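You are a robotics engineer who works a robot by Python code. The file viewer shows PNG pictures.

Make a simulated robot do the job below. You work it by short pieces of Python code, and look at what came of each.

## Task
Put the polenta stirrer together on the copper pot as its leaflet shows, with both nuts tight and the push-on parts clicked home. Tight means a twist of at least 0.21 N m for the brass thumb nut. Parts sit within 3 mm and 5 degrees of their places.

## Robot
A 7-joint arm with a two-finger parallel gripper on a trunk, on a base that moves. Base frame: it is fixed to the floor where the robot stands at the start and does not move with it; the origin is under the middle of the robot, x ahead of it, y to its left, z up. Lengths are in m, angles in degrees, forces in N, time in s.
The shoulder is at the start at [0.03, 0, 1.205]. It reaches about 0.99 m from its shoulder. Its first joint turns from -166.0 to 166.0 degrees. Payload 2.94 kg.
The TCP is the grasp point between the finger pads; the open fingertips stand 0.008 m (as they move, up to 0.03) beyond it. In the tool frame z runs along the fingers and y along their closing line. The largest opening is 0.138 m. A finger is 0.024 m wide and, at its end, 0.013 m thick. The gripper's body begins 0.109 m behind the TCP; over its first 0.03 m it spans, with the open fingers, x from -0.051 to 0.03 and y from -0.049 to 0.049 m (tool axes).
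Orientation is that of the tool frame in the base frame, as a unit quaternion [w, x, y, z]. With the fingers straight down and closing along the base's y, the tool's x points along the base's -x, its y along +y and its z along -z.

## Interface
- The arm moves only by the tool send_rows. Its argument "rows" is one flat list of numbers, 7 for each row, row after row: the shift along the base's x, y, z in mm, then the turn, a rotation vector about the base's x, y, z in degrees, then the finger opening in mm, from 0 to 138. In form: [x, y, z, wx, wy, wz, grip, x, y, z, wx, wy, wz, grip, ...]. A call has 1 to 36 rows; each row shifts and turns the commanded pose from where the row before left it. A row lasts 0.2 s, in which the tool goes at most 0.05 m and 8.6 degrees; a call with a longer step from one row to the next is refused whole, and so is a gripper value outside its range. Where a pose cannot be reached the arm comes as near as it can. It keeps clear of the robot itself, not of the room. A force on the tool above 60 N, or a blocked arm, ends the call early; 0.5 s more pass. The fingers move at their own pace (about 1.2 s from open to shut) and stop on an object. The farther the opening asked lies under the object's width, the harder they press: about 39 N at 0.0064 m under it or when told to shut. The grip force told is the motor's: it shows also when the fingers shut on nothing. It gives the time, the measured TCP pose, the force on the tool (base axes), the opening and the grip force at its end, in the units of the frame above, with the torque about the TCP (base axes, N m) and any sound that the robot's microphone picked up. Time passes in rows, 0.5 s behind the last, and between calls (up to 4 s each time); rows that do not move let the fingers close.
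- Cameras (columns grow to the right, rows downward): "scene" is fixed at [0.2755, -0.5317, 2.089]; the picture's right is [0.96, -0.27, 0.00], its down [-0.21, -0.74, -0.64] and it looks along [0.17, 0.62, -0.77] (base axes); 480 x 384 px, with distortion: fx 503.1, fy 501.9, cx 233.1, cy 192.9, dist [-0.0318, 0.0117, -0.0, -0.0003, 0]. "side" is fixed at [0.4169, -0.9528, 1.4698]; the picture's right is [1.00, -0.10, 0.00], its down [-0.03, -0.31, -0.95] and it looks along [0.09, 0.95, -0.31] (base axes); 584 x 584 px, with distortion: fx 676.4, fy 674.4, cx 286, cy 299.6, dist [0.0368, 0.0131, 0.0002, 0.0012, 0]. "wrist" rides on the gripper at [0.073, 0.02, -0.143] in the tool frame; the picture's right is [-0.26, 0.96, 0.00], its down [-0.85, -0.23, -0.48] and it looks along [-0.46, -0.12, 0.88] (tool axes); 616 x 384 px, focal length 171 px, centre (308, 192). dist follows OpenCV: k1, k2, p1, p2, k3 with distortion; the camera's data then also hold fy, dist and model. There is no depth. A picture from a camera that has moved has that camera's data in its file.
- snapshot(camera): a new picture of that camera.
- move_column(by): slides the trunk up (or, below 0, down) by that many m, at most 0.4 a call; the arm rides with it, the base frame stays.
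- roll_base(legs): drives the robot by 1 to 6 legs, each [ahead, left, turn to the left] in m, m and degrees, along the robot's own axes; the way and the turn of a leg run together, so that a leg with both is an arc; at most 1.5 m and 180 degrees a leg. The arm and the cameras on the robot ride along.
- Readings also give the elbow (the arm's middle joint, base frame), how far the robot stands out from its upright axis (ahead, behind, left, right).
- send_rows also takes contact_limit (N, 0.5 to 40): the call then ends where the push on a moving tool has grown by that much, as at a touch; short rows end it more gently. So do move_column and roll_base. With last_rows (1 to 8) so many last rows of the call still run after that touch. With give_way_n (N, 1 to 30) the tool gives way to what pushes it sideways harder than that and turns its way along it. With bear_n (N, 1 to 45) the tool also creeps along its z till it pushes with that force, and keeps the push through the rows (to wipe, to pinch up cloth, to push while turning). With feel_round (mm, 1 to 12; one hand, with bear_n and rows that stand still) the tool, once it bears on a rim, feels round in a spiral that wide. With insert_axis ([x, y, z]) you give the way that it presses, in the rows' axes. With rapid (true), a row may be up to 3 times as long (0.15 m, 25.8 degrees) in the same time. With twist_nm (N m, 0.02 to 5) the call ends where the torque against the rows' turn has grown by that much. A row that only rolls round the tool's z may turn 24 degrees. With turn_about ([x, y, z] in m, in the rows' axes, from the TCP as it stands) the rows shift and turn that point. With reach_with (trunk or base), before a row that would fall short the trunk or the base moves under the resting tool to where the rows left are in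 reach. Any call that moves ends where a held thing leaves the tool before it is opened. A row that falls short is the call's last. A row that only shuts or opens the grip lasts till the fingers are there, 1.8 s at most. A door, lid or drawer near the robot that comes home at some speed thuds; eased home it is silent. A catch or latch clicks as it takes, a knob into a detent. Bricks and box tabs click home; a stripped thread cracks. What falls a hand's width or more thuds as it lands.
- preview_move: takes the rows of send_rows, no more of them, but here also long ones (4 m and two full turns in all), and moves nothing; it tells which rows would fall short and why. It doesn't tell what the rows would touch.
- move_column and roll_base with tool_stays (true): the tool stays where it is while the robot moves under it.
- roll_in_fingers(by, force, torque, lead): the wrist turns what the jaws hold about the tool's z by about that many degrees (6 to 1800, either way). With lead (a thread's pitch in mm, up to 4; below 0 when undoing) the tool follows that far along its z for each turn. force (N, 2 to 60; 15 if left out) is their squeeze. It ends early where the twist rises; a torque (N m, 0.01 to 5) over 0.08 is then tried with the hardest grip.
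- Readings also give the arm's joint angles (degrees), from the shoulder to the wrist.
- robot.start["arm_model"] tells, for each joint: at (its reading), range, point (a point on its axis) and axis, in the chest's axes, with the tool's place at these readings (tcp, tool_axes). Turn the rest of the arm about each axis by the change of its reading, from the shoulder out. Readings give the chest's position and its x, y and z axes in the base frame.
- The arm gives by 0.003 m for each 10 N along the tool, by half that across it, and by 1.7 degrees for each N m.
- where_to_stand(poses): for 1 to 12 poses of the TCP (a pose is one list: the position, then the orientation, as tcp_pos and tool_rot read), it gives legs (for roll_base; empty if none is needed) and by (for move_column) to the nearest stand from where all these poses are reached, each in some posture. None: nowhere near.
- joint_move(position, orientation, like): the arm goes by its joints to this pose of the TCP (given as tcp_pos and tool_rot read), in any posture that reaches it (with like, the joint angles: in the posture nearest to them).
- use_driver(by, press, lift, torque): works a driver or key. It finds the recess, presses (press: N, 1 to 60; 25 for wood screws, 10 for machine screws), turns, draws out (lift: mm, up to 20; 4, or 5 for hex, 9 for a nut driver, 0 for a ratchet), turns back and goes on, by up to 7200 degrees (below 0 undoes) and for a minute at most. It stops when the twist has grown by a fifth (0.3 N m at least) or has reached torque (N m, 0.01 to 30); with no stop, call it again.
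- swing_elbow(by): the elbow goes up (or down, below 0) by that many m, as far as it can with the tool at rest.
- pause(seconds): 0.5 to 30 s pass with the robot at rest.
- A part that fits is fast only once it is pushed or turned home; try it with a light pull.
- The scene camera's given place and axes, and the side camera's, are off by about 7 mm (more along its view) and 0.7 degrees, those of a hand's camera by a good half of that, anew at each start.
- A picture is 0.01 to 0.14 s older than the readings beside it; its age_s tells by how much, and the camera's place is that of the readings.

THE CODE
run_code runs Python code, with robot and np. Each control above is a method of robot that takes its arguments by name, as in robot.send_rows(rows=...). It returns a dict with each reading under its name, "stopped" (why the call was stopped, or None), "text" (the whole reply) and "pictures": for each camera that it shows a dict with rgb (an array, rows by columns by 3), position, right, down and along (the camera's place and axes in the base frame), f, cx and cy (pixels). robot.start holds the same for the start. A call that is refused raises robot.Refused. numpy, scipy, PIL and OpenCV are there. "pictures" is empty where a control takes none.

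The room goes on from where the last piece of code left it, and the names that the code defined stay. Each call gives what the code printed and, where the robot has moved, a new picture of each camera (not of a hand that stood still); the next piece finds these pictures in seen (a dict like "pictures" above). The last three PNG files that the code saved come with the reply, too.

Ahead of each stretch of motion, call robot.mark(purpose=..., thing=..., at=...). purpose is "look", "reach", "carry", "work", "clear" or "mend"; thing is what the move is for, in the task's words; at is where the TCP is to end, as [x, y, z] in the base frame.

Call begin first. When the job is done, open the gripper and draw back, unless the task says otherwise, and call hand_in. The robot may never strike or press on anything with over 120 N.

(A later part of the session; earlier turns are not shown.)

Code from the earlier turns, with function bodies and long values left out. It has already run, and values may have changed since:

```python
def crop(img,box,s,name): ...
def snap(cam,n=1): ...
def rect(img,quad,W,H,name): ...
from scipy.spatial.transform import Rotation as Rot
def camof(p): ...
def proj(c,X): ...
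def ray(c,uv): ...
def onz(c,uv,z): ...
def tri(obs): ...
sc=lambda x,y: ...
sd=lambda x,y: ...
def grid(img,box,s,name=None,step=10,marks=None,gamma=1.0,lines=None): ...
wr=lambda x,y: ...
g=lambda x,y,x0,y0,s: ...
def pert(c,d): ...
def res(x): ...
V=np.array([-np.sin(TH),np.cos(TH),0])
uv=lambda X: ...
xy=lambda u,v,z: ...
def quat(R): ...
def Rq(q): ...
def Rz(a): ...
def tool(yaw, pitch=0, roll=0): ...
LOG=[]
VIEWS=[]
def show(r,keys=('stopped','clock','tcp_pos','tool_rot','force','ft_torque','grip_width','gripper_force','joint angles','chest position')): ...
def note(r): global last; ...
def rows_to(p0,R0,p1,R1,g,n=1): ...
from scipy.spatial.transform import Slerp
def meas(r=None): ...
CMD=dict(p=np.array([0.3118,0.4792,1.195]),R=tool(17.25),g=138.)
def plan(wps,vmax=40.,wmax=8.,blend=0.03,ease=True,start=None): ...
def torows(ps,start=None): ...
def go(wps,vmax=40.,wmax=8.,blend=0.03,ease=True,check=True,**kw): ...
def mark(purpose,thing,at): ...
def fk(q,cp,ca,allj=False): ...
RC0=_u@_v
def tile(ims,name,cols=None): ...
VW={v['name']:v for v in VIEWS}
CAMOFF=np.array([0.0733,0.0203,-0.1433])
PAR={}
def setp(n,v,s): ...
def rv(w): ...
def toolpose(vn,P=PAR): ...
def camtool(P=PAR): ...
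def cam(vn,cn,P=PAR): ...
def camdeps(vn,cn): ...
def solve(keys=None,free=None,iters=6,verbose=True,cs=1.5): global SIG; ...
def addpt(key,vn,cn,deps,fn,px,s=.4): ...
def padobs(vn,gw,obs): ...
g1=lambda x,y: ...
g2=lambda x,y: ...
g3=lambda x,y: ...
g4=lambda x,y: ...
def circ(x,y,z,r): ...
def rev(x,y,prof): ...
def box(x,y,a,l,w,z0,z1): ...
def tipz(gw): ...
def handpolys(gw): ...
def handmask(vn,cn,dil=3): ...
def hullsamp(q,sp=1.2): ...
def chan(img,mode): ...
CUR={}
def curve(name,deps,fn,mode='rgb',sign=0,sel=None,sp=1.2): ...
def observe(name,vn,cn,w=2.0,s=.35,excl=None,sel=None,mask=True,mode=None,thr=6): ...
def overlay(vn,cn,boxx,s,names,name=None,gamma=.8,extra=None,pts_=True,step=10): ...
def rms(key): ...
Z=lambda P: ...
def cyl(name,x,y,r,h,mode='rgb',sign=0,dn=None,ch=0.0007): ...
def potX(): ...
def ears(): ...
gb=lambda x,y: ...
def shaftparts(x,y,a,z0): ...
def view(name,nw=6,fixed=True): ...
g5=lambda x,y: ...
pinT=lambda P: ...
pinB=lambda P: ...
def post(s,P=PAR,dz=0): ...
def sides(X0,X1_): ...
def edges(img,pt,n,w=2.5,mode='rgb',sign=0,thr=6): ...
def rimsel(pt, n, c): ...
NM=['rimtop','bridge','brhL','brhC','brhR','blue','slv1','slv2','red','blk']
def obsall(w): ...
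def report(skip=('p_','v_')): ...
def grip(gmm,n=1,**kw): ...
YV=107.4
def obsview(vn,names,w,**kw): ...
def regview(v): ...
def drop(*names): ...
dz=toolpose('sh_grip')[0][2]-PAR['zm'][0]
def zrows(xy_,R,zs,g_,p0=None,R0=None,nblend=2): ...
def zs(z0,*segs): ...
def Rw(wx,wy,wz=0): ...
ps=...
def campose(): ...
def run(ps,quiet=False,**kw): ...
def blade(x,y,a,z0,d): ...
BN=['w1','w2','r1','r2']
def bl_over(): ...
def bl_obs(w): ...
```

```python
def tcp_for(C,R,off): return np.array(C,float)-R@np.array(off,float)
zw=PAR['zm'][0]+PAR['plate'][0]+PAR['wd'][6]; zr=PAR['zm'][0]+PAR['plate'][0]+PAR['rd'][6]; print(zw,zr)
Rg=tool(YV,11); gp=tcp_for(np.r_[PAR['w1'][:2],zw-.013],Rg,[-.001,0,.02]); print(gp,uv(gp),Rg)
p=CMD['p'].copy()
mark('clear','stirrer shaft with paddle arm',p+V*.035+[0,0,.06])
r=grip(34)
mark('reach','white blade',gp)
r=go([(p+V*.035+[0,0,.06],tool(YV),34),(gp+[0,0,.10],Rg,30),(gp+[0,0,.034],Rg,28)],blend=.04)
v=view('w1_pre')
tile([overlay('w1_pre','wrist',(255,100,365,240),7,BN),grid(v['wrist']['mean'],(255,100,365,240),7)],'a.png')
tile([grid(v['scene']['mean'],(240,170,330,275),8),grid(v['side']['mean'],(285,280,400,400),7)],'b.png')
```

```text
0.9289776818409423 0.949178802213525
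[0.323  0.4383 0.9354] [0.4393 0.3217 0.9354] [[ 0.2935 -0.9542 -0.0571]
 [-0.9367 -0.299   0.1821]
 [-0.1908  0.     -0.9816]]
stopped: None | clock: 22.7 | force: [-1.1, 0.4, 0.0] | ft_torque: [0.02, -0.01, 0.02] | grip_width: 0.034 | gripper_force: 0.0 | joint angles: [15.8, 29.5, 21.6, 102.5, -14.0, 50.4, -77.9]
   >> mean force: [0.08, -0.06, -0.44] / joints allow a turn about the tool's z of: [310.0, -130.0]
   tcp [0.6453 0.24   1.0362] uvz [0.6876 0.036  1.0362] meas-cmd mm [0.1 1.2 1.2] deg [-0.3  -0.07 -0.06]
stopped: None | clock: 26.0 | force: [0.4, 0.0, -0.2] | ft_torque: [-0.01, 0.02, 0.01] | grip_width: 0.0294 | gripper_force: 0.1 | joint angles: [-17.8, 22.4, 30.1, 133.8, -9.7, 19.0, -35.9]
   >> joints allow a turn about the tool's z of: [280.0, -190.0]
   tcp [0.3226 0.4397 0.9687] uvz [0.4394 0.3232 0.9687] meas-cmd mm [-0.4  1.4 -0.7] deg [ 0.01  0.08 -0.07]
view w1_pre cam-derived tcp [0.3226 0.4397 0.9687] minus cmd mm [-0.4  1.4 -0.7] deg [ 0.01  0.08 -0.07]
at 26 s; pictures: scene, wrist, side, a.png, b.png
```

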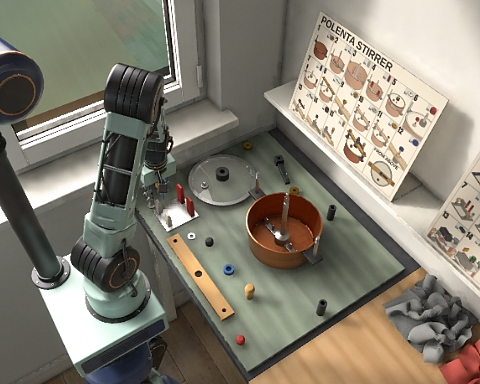

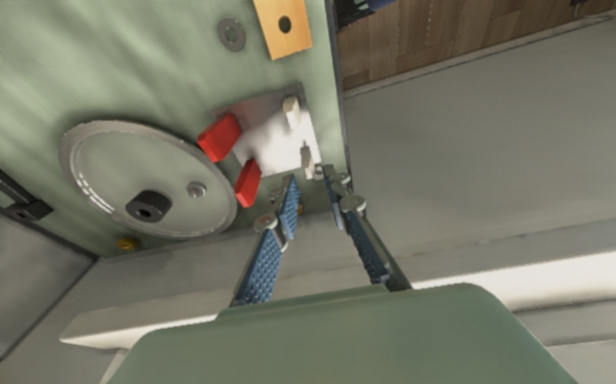

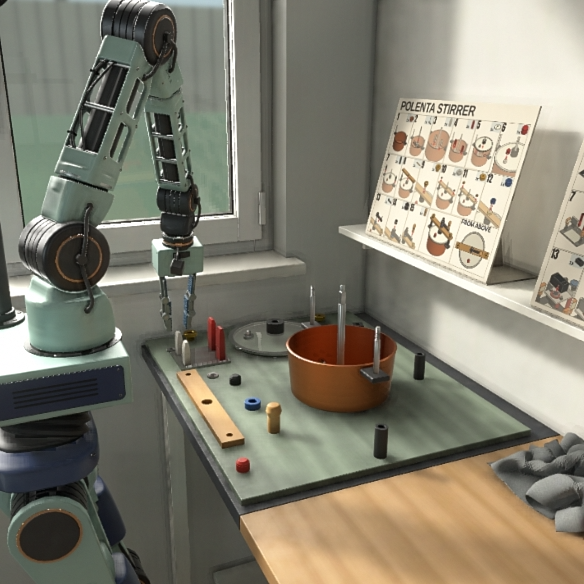

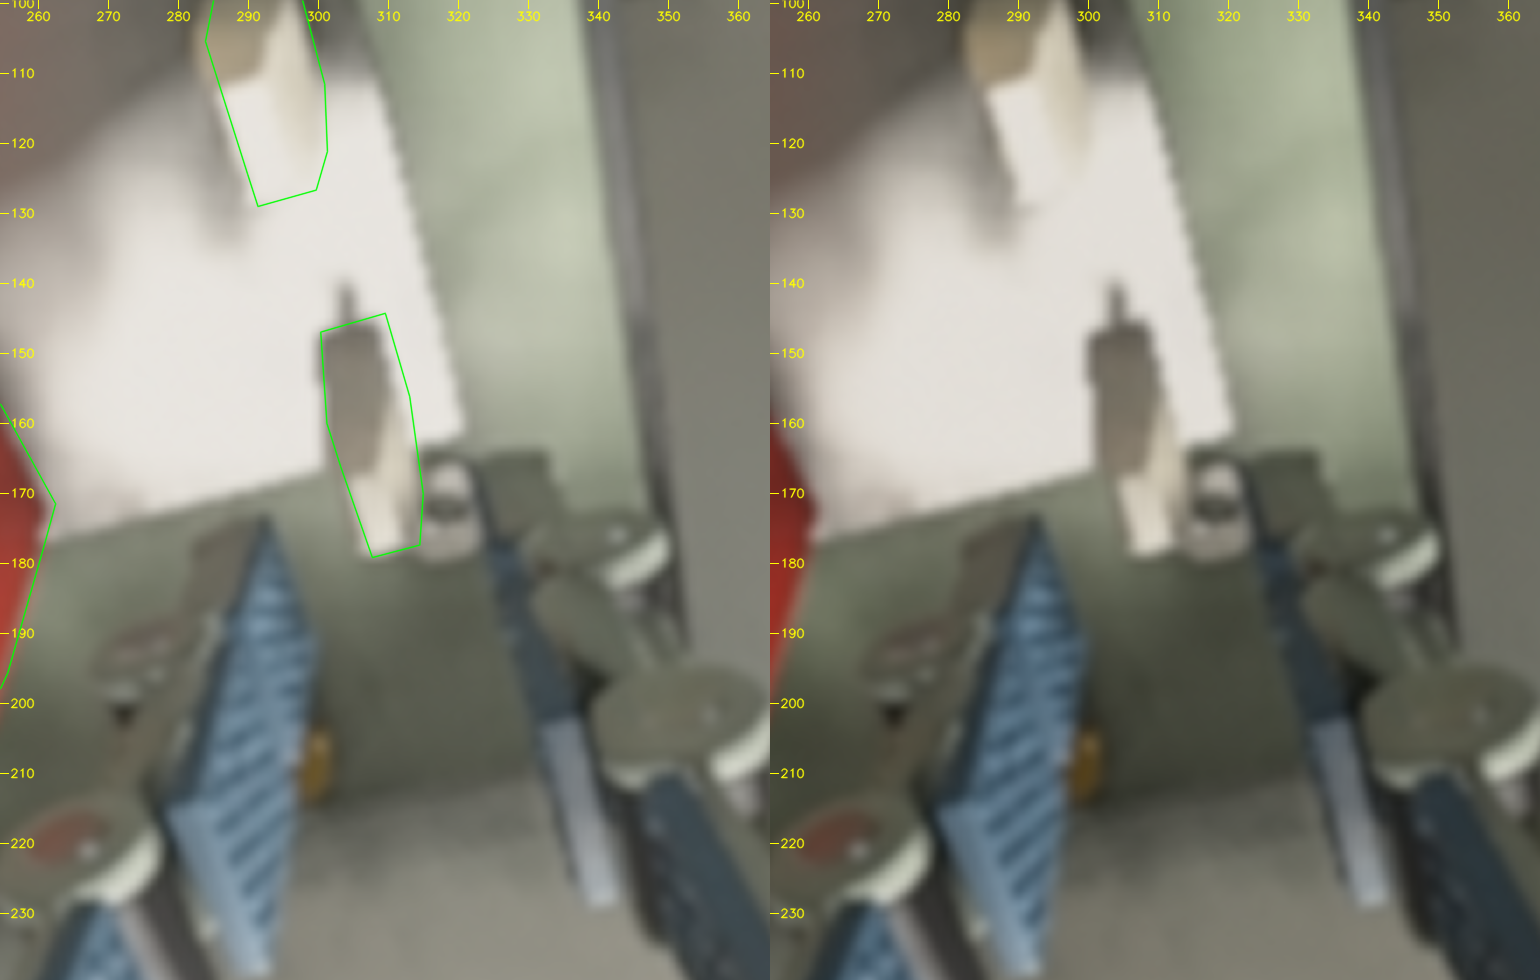

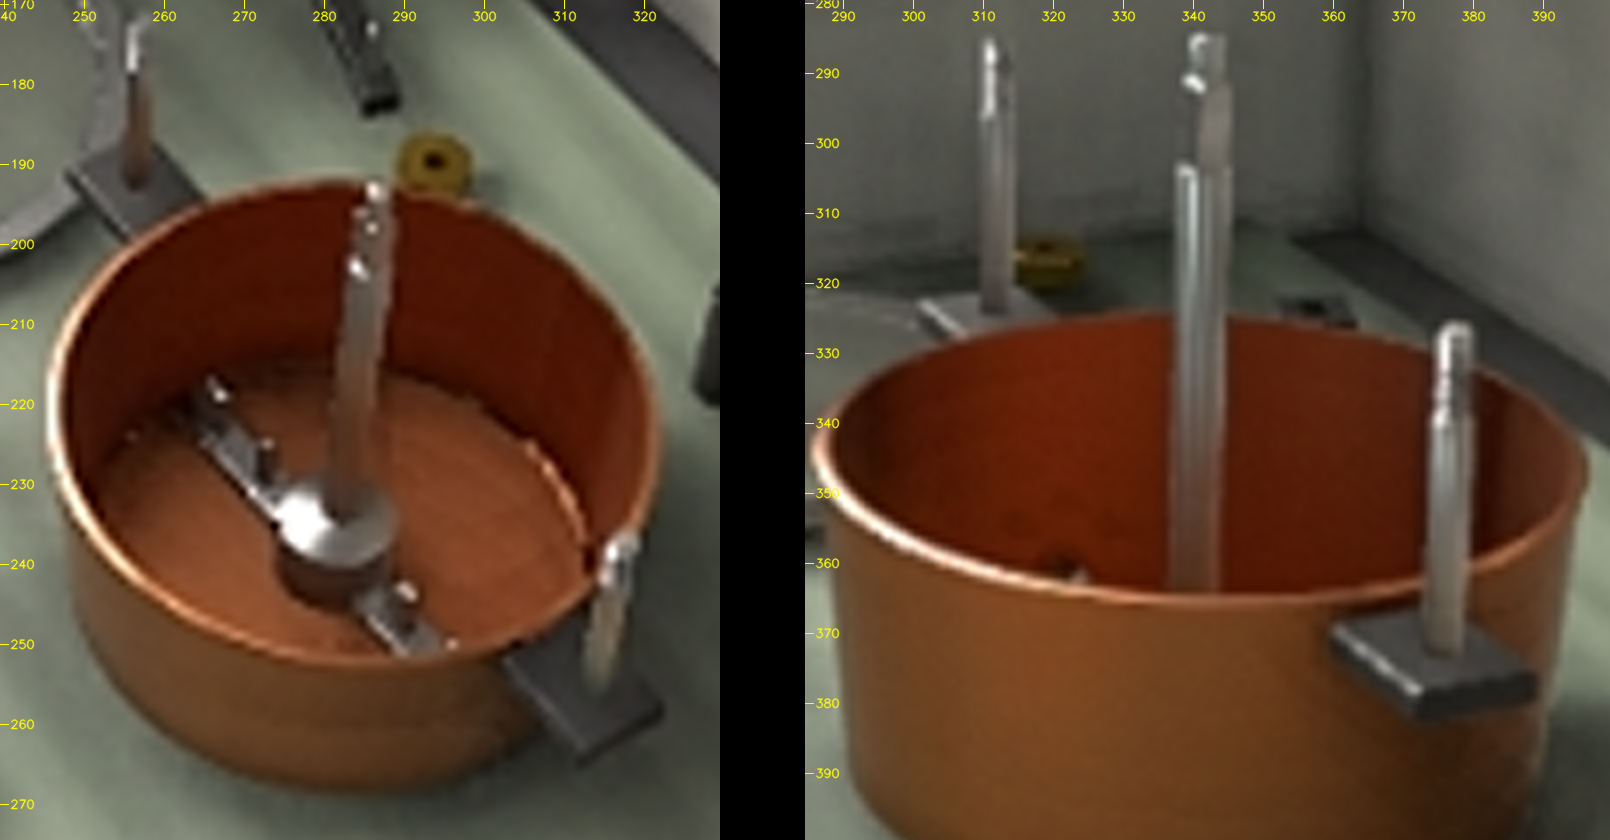

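```python
def topc(k,P): return np.r_[P[k][:2],Z(P)+P['plate'][0]+P['wd' if k[0]=='w' else 'rd'][6]]
addpt(('top','w1','w1_pre'),'w1_pre','wrist',['w1','wd','plate','zm'],lambda P:topc('w1',P),(308.1,172.7),.3)
for w in (2,1.3):
    obsview('w1_pre',['bridge','brhL','r1','r2'],w); observe('w1','w1_pre','wrist',w,sel=lambda pt,n,c:(pt[:,1]<157),mask=False)
    solve(iters=3)
print(PAR['v_w1_pre'],PAR['he'],toolpose('w1_pre')[0])
for k in BN: print(k,PAR[k][:2],uv(np.r_[PAR[k][:2],0]),np.degrees(PAR[k][2]))
def intool(vn,X): p,R=toolpose(vn); return (np.array(X)-p)@R
print('blade top in tool',intool('w1_pre',topc('w1',PAR)))
setp('tabs',[.040,.069,.008,.014,.004,.009,.029],[.003,.003,.002,.002,.001,.002,.003])  # r_in r_out w_in w_out t armtop tabtop
def tab(S,z0,s,i,P=PAR):
    T=P['tabs']; e=np.array([np.cos(S[2]),np.sin(S[2])]); return box(*(S[:2]+e*s*T[i]),S[2],T[2+i],T[4],z0+T[5],z0+T[6])
PAR['sh'][2]=np.radians(18.8)
E=[tab(PAR['sh'],PAR['zm'][0],s,i) for s in(-1,1) for i in(0,1)]+[box(*PAR['sh'],.171,.0155,PAR['zm'][0]+.003,PAR['zm'][0]+.009)]
o1=overlay('start','side',(403,398,497,445),16,[],extra=E,step=5); o2=grid(VW['start']['side']['mean'],(403,398,497,445),16,step=5,gamma=.8)
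tile([o1,o2],'a.png',1)
tile([overlay('sh_grip','wrist',(280,88,325,145),14,[],extra=E,step=5),grid(VW['sh_grip']['wrist']['mean'],(280,88,325,145),14,step=5,gamma=.7)],'b.png')
overlay('w1_pre','wrist',(190,80,365,240),7,BN,'c.png');
```

```text
solve: n 233 res 5396 mean cost 0.134 iters 3
solve: n 233 res 5403 mean cost 0.126 iters 3
[-0.0006 -0.      0.0017 -0.0002 -0.0005  0.0003] [ 0.0015 -0.0027 -0.0006  0.001  -0.0029  0.0034] [0.3223 0.4392 0.969 ]
w1 [0.3221 0.4433] [0.4399 0.3267 0.    ] 107.45014627888413
w2 [0.3395 0.3864] [0.4395 0.2672 0.    ] 106.4673269739861
r1 [0.3948 0.4658] [0.516  0.3265 0.    ] 108.59058102936254
r2 [0.4126 0.4086] [0.5159 0.2665 0.    ] 109.38119654492367
blade top in tool [ 0.0036 -0.0011  0.0399]
at 26 s; pictures: a.png, b.png, c.png
```

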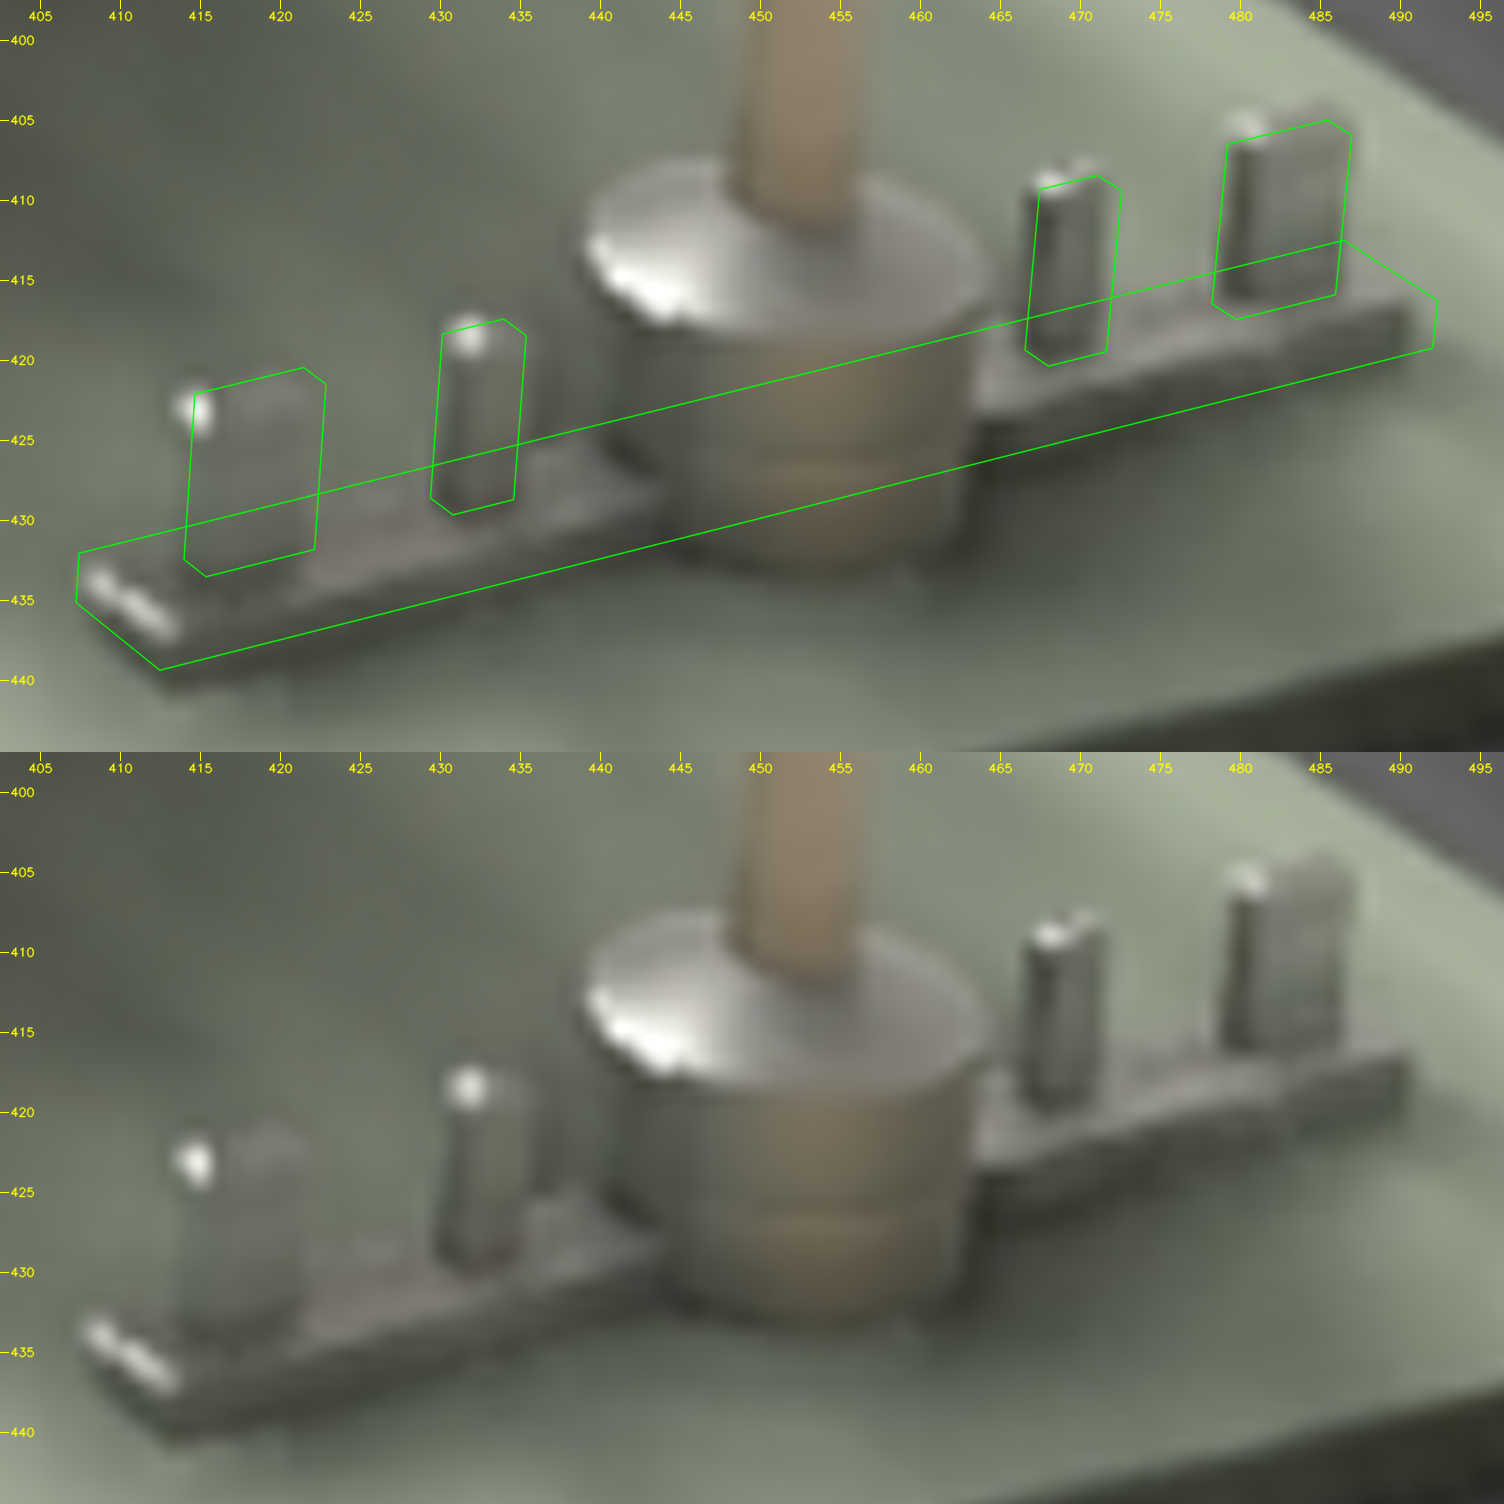

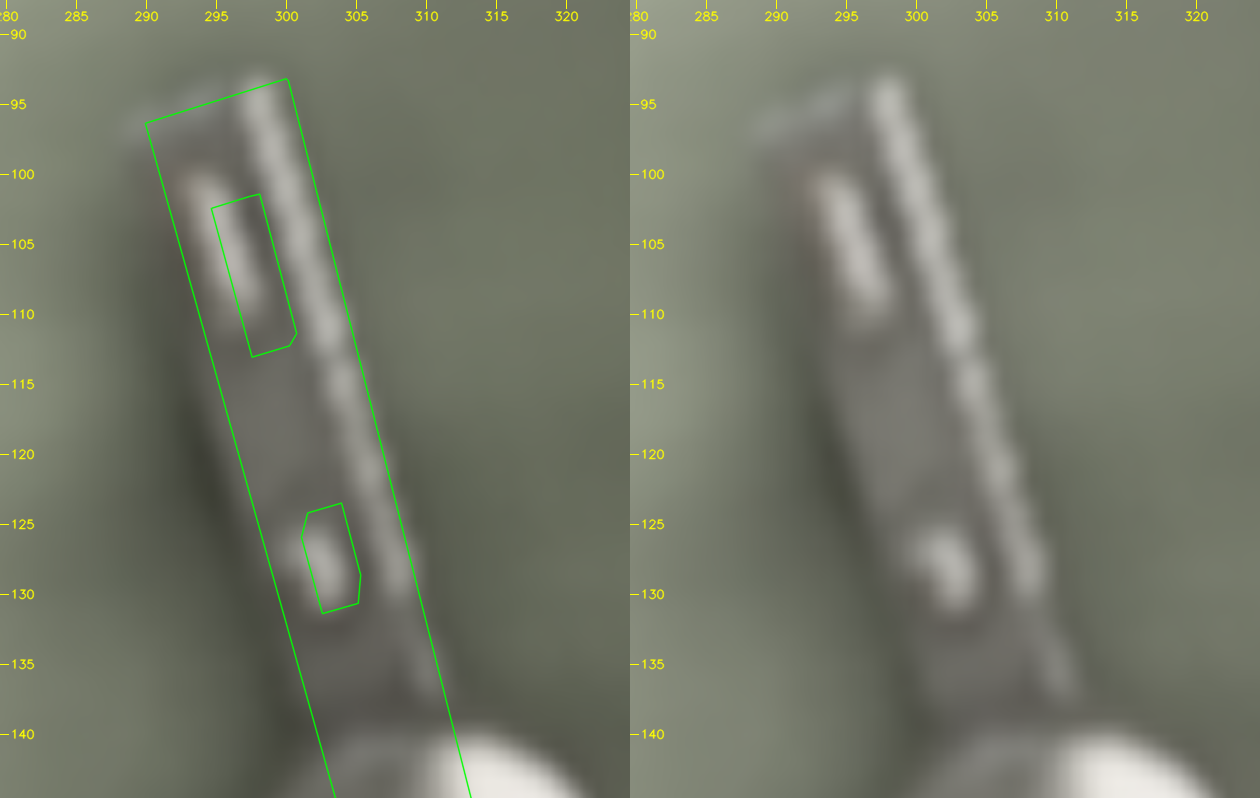

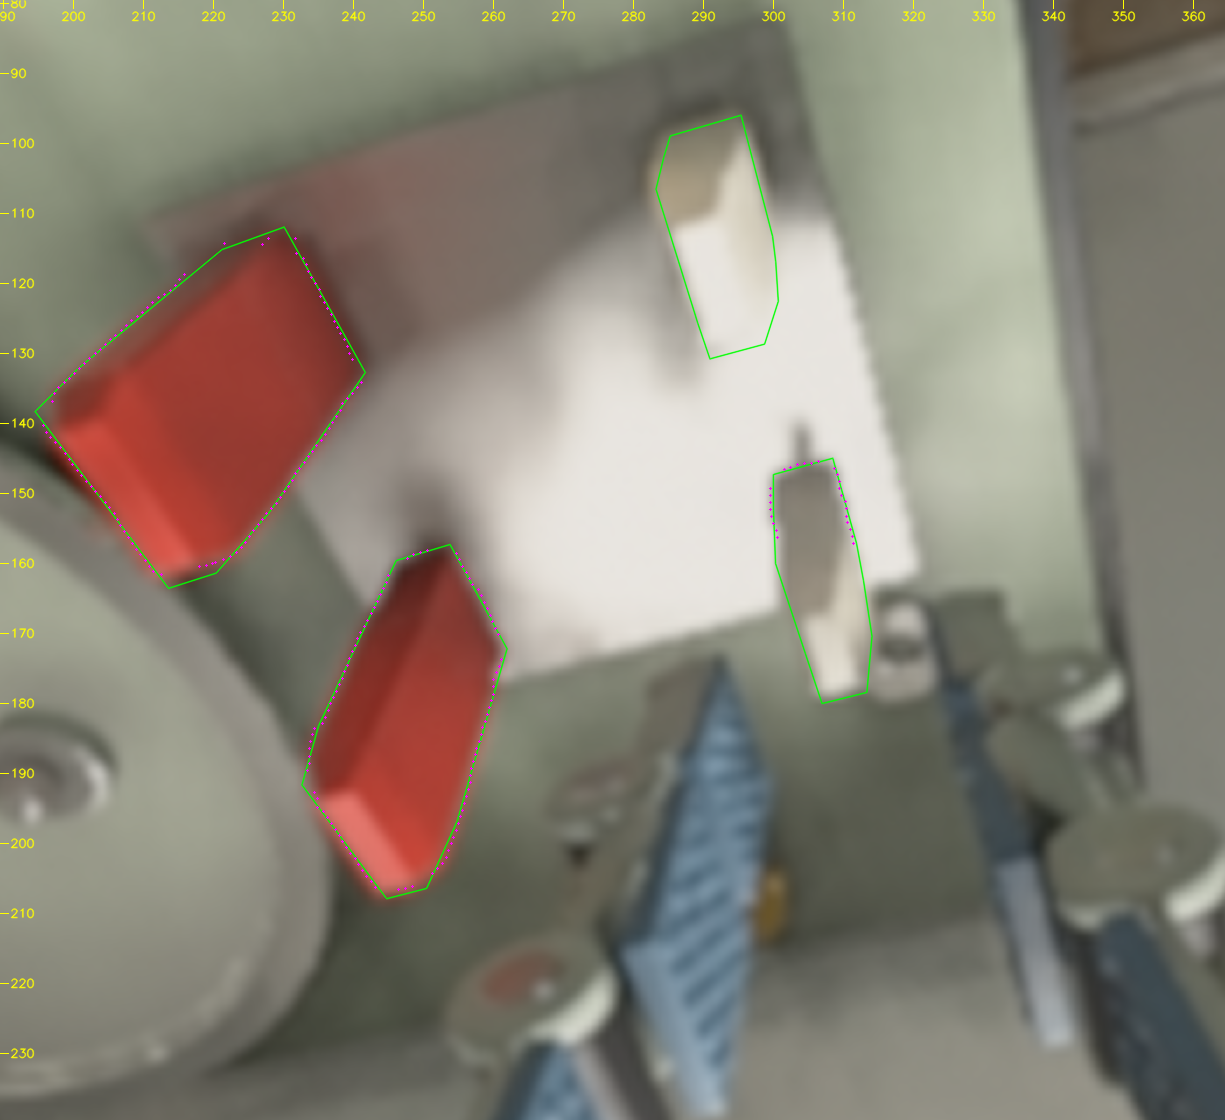

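```python
PAR['tabs'][:]=[.0398,.070,.008,.014,.004,.008,.030]
def perr(vn): p,R=toolpose(vn); c_=VW[vn]['cmd']; return p-c_['p'],R@c_['R'].T
def cmdfor(p,R,vn,rot=.7):
    e,E_=perr(vn); return np.array(p)-e,Rot.from_rotvec(-rot*Rot.from_matrix(E_).as_rotvec()).as_matrix()@R
gp=tcp_for(np.r_[PAR['w1'][:2],zw-.013],Rg,[-.001,0,.02]); gc,Rc=cmdfor(gp,Rg,'w1_pre',0); print(gp,gc,perr('w1_pre')[0])
ps=zrows(gc,Rc,zs(CMD['p'][2],(gc[2]+.004,.012),(gc[2],.004)),24); ps+=[(gc,Rc,0.)]
r=run(ps)
v=view('w1_grip')
tile([overlay('w1_grip','wrist',(265,110,355,230),8,BN),grid(v['wrist']['mean'],(265,110,355,230),8,gamma=.8)],'a.png')
```

```text
[0.3235 0.4388 0.9354] [0.3242 0.4379 0.9359] [-0.0007  0.0008 -0.0004]
stopped: None | clock: 27.8 | force: [-0.2, 0.0, -0.5] | ft_torque: [0.02, -0.01, -0.02] | grip_width: 0.0124 | gripper_force: 39.1 | joint angles: [-22.2, 27.5, 24.8, 133.7, -13.3, 13.7, -33.6]
   >> joints allow a turn about the tool's z of: [280.0, -190.0]
   tcp [0.3251 0.4407 0.9351] uvz [0.442  0.3234 0.9351] meas-cmd mm [ 0.9  2.8 -0.7] deg [ 0.05  0.21 -0.03]
view w1_grip cam-derived tcp [0.3251 0.4407 0.9351] minus cmd mm [ 0.9  2.8 -0.7] deg [ 0.05  0.21 -0.03]
at 28 s; pictures: scene, wrist, side, a.png
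```

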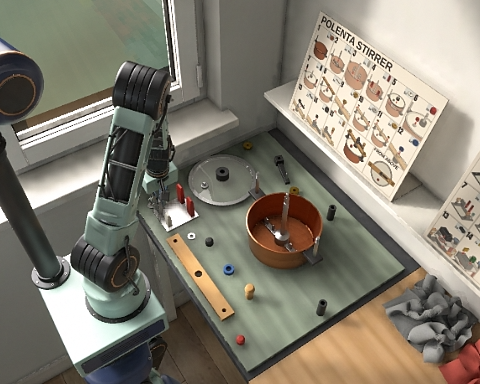

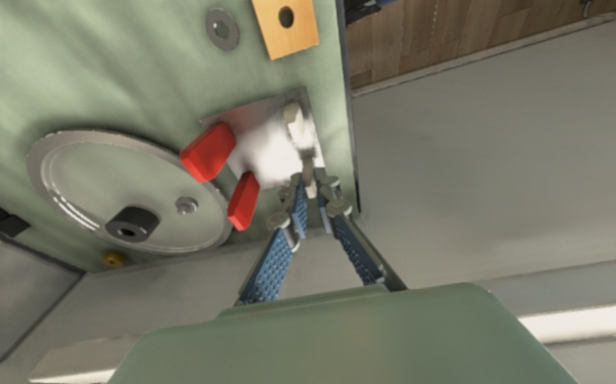

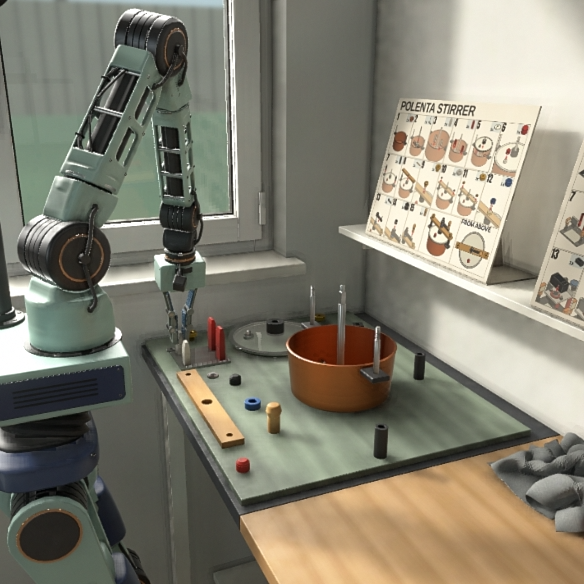

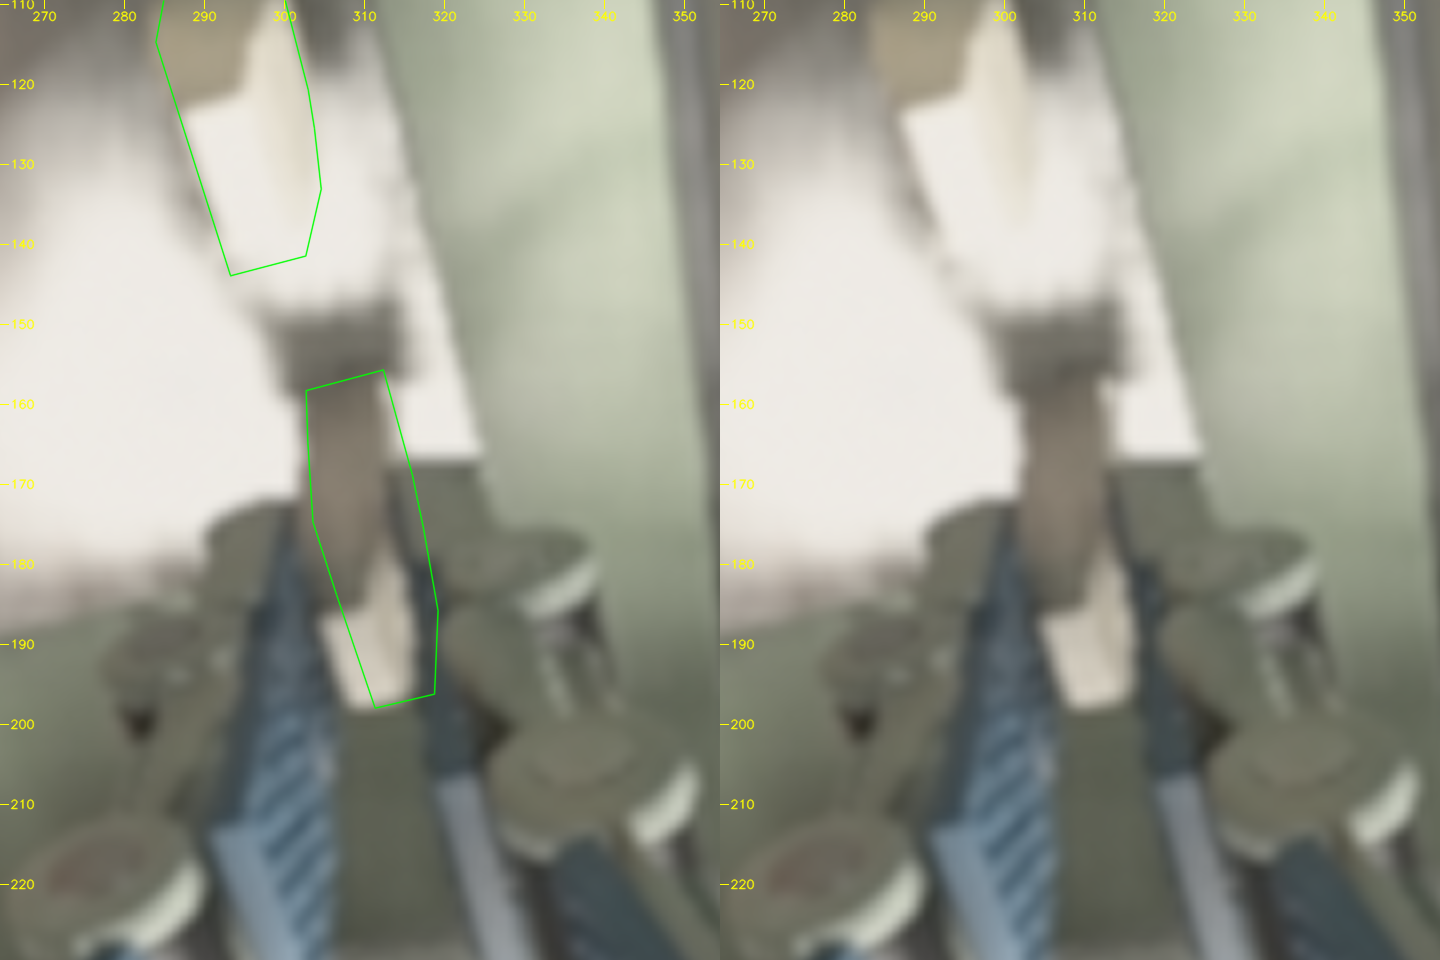

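```python
for w in (2,1.3):
    obsview('w1_grip',['bridge','brhL','r1','r2'],w); solve(iters=3,free=['v_w1_grip'])
for v in VIEWS[4:]:
    r=v['r']; p,R=meas(r); pf,Rf=fk(r['joint angles'],r['chest position'],r['chest axes']); q,Q=v['cmd']['p'],v['cmd']['R']; pb,Rb=toolpose(v['name'])
    f=lambda A:np.round(np.degrees(Rot.from_matrix(A@Q.T).as_rotvec()),2)
    print(v['name'],'read',np.round((p-q)*1e3,1),'cam',np.round((v['p0']-q)*1e3,1),f(v['R0']),'fk',np.round((pf-q)*1e3,1),f(Rf),'BA',np.round((pb-q)*1e3,1),f(Rb),r['chest position'],r['joint angles'])
tile([overlay('w1_grip','side',(160,290,240,375),9,BN),grid(VW['w1_grip']['side']['mean'],(160,290,240,375),9,gamma=.8)],'a.png')
```

```text
solve: n 6 res 336 mean cost 0.169 iters 3
solve: n 6 res 331 mean cost 0.15 iters 3
sh_pre read [ 0.8 -0.5 -1. ] cam [ 0.7 -0.6  1.1] [ 0.02  0.15 -0.02] fk [-0.4 -2.1 -0.5] [ 0.01  0.11 -0.08] BA [ 0.2 -0.8  0.6] [-0.03  0.19 -0.06] [0.1505, 0.0772, 1.2048] [20.6, 46.0, 3.7, 54.7, -2.7, 79.5, -18.9]
sh_grip read [-0.3 -1.3 -1.1] cam [ 0.1 -0.4 -0. ] [ 0.01 -0.06  0.  ] fk [-1.2 -1.1 -1.6] [-0.06 -0.07  0.1 ] BA [-0.2 -1.4 -0.8] [-0.09 -0.05 -0.01] [0.1508, 0.0775, 1.2048] [20.5, 50.0, 3.4, 63.8, -2.9, 66.2, -18.7]
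sh_over read [ 0.6 -0.5 -0.8] cam [ 0.6  1.1 -1. ] [-0.08  0.34 -0.03] fk [ 0.5 -1.2 -1.6] [-0.06  0.2   0.01] BA [ 0.4  0.2 -1.3] [-0.14  0.39 -0.09] [0.1513, 0.0774, 1.2051] [16.9, 26.8, 22.7, 99.9, -12.1, 55.9, -79.7]
sh_in read [0. 0. 0.] cam [0.9 2.1 0.4] [-0.06 -0.04  0.06] fk [ 0.2 -0.  -0.3] [ 0.02 -0.1   0.09] BA [0.1 1.5 0.3] [-0.06  0.02  0.03] [0.151, 0.0773, 1.2051] [15.9, 29.5, 21.6, 102.4, -14.0, 50.4, -78.0]
w1_pre read [ 0.5 -0.6 -1.3] cam [-0.4  1.4 -0.7] [ 0.01  0.08 -0.07] fk [-1.3 -1.4 -1.8] [ 0.02  0.14 -0.04] BA [-0.7  0.8 -0.4] [-0.03  0.08  0.03] [0.1508, 0.0771, 1.2052] [-17.8, 22.4, 30.1, 133.8, -9.7, 19.0, -35.9]
w1_grip read [ 1.7 -0.8 -1.1] cam [ 0.9  2.8 -0.7] [ 0.05  0.21 -0.03] fk [ 0.7 -0.5 -1.3] [ 0.04  0.1  -0.08] BA [ 1.1  1.9 -0.5] [0.08 0.23 0.05] [0.1508, 0.0772, 1.2051] [-22.2, 27.5, 24.8, 133.7, -13.3, 13.7, -33.6]
at 28 s; pictures: a.png
```

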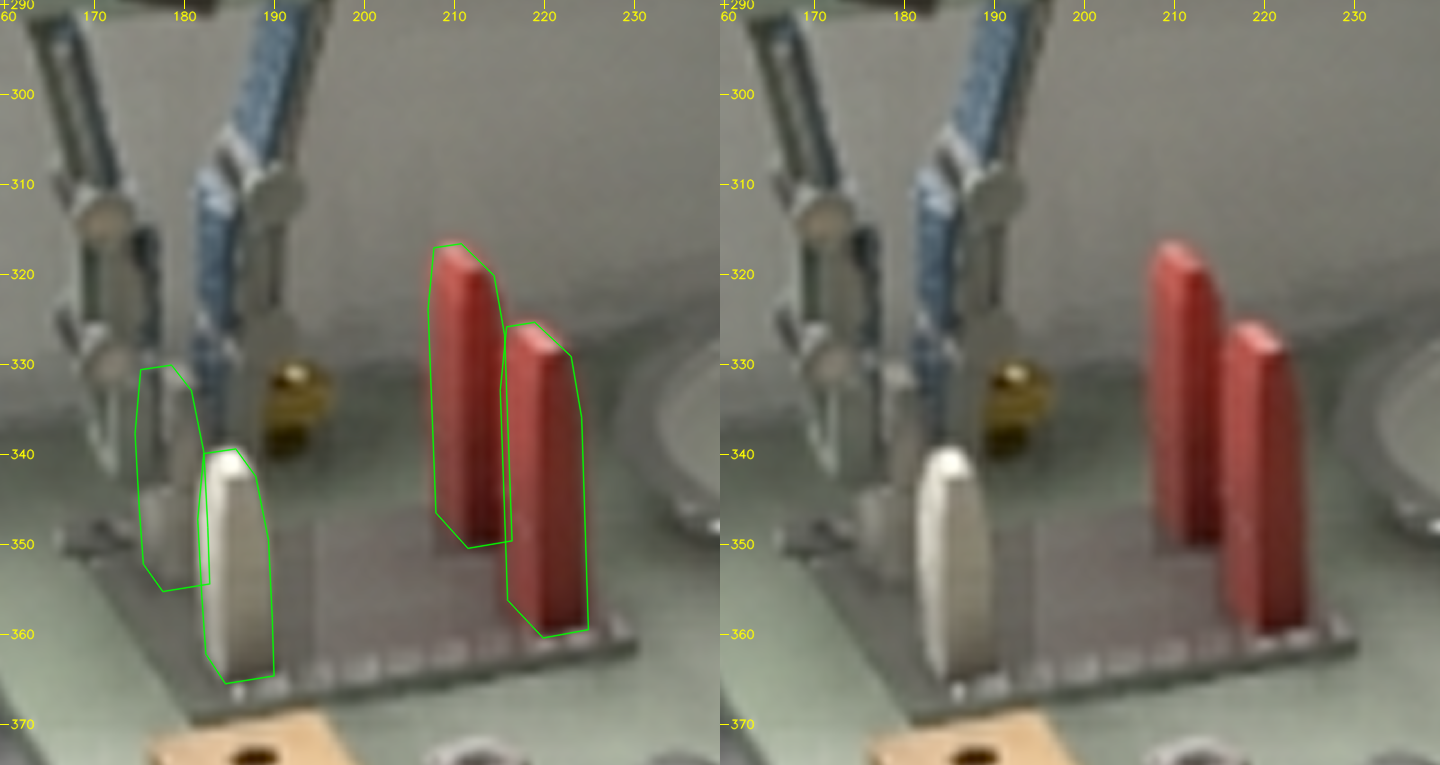

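```python
pc=np.r_[PAR['pot'],0]
mark('carry','white blade',pc-V*.044+[0,0,.944])
r=go([(CMD['p']+[0,0,.036],None,0)],vmax=10,contact_limit=8)
v=view('w1_up')
tile([grid(v['side']['mean'],(160,280,240,375),8,gamma=.8),grid(v['wrist']['mean'],(270,125,350,220),8,gamma=.8)],'a.png')
```

```text
stopped: None | clock: 29.9 | force: [1.3, 0.2, -0.4] | ft_torque: [0.0, 0.02, -0.02] | grip_width: 0.0124 | gripper_force: 39.2 | joint angles: [-17.0, 22.0, 30.8, 133.6, -9.5, 19.6, -36.2]
   >> joints allow a turn about the tool's z of: [280.0, -190.0]
   tcp [0.3227 0.4403 0.9725] uvz [0.4396 0.3236 0.9725] meas-cmd mm [-1.5  2.3  0.6] deg [ 0.06  0.14 -0.09]
view w1_up cam-derived tcp [0.3227 0.4403 0.9725] minus cmd mm [-1.5  2.3  0.6] deg [ 0.06  0.14 -0.09]
at 30 s; pictures: scene, wrist, side, a.png
```

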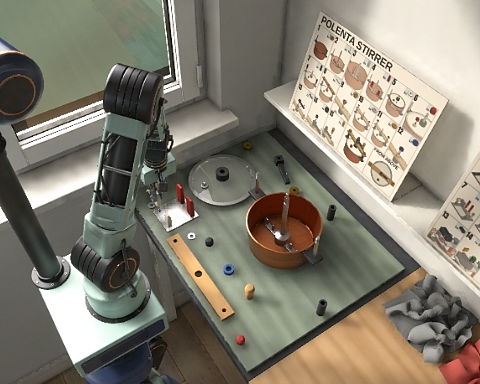

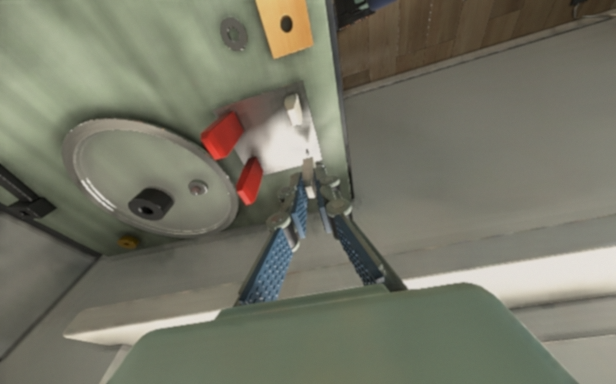

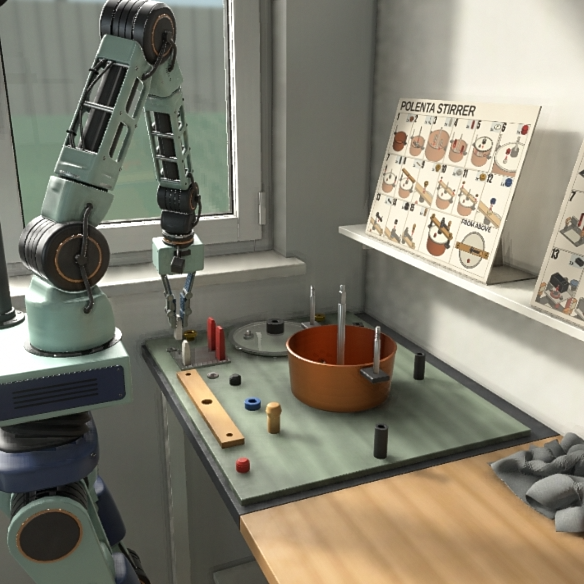

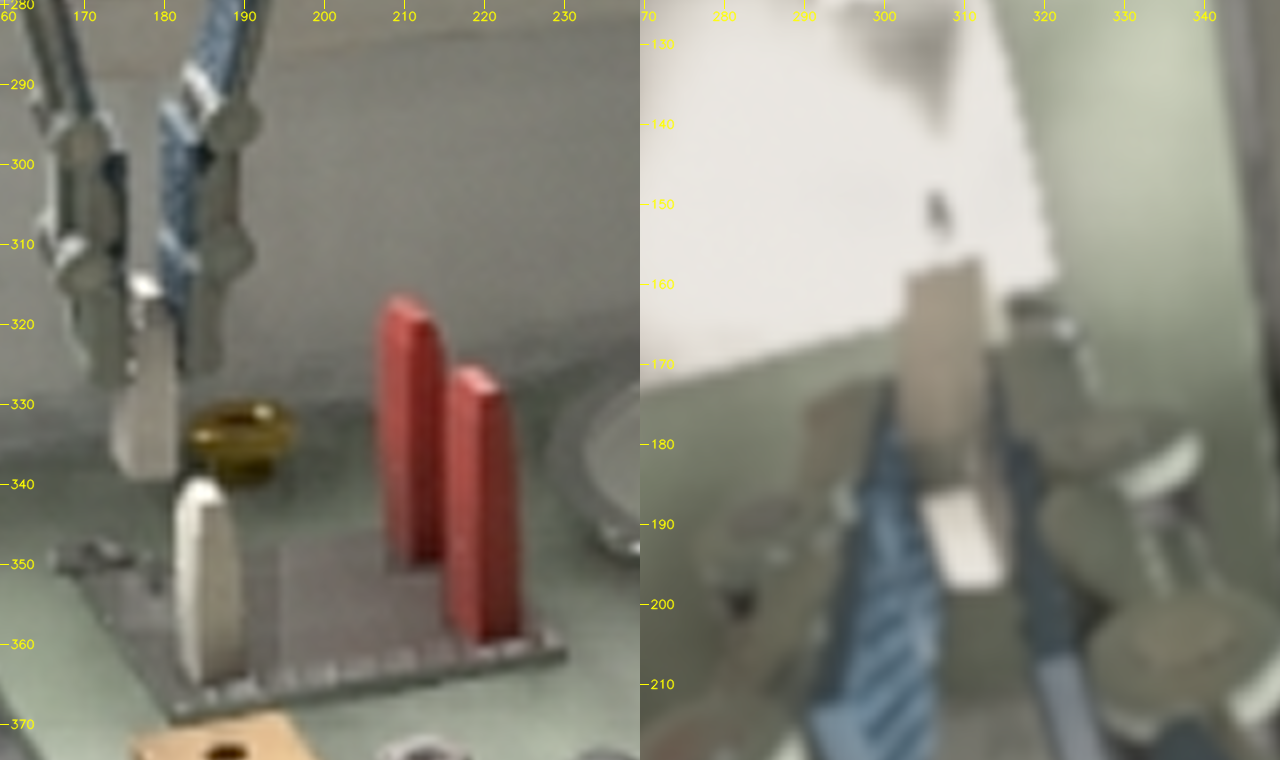

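```python
for w in (2,1.3):
    obsview('w1_up',['bridge','brhL','r1','r2'],w); solve(iters=3,free=['v_w1_up'],verbose=False)
p,R=toolpose('w1_grip'); bb=np.r_[PAR['w1'][:2],PAR['zm'][0]+PAR['plate'][0]]; hold=(bb-p)@R; print('bottom in tool',hold); hold[1]=0
z0s=toolpose('sh_in')[0][2]-dz; print('shaft foot',z0s)
tabp=np.r_[PAR['pot'],0]-V*PAR['tabs'][0]+[0,0,z0s+PAR['tabs'][6]+.006]
tp=tcp_for(tabp,Rg,hold); print(tp,uv(tp))
r=go([(xy(.452,.30,1.04),Rg,0),(xy(.60,uv(tp)[1]+.005,1.052),Rg,0),(np.r_[tp[:2],1.05],Rg,0),(tp,Rg,0)],blend=.04)
v=view('w1_over')
setp('sp',[*PAR['pot'],np.radians(YV),z0s],[.002,.002,.1,.001])
def armparts(P=PAR):
    S=P['sp']; return [tab(S,S[3],s,i,P) for s in(-1,1) for i in(0,1)]+[box(*S[:3],*P['armd'],S[3]+.001,S[3]+.008),circ(*S[:2],S[3]+P['shd'][1],P['shd'][0])]
p,R=toolpose('w1_over'); b_=p+R@hold
E=armparts()+[blade(b_[0],b_[1],np.radians(YV),b_[2],PAR['wd'])]
tile([overlay('w1_over','wrist',(265,100,355,230),8,['rimtop'],extra=E),grid(v['wrist']['mean'],(265,100,355,230),8,gamma=.8)],'a.png')
tile([overlay('w1_over','scene',(250,190,330,275),9,[],extra=E),grid(v['side']['mean'],(305,235,410,385),6,gamma=.8)],'b.png')
```

```text
bottom in tool [0.0069 0.0019 0.0573]
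shaft foot 0.8769337792955122
[0.6583 0.1975 0.9705] [ 0.6873 -0.0084  0.9705]
stopped: None | clock: 33.8 | force: [0.0, -0.6, 0.6] | ft_torque: [-0.04, -0.01, -0.01] | grip_width: 0.0124 | gripper_force: 38.9 | joint angles: [26.9, 38.2, 21.8, 102.2, -3.3, 43.6, -96.8]
   >> joints allow a turn about the tool's z of: [320.0, -120.0]
   tcp [0.6596 0.1984 0.9711] uvz [ 0.6887 -0.0079  0.9711] meas-cmd mm [1.2 0.9 0.6] deg [-0.01  0.12 -0.14]
view w1_over cam-derived tcp [0.6596 0.1984 0.9711] minus cmd mm [1.2 0.9 0.6] deg [-0.01  0.12 -0.14]
at 34 s; pictures: scene, wrist, side, a.png, b.png
```

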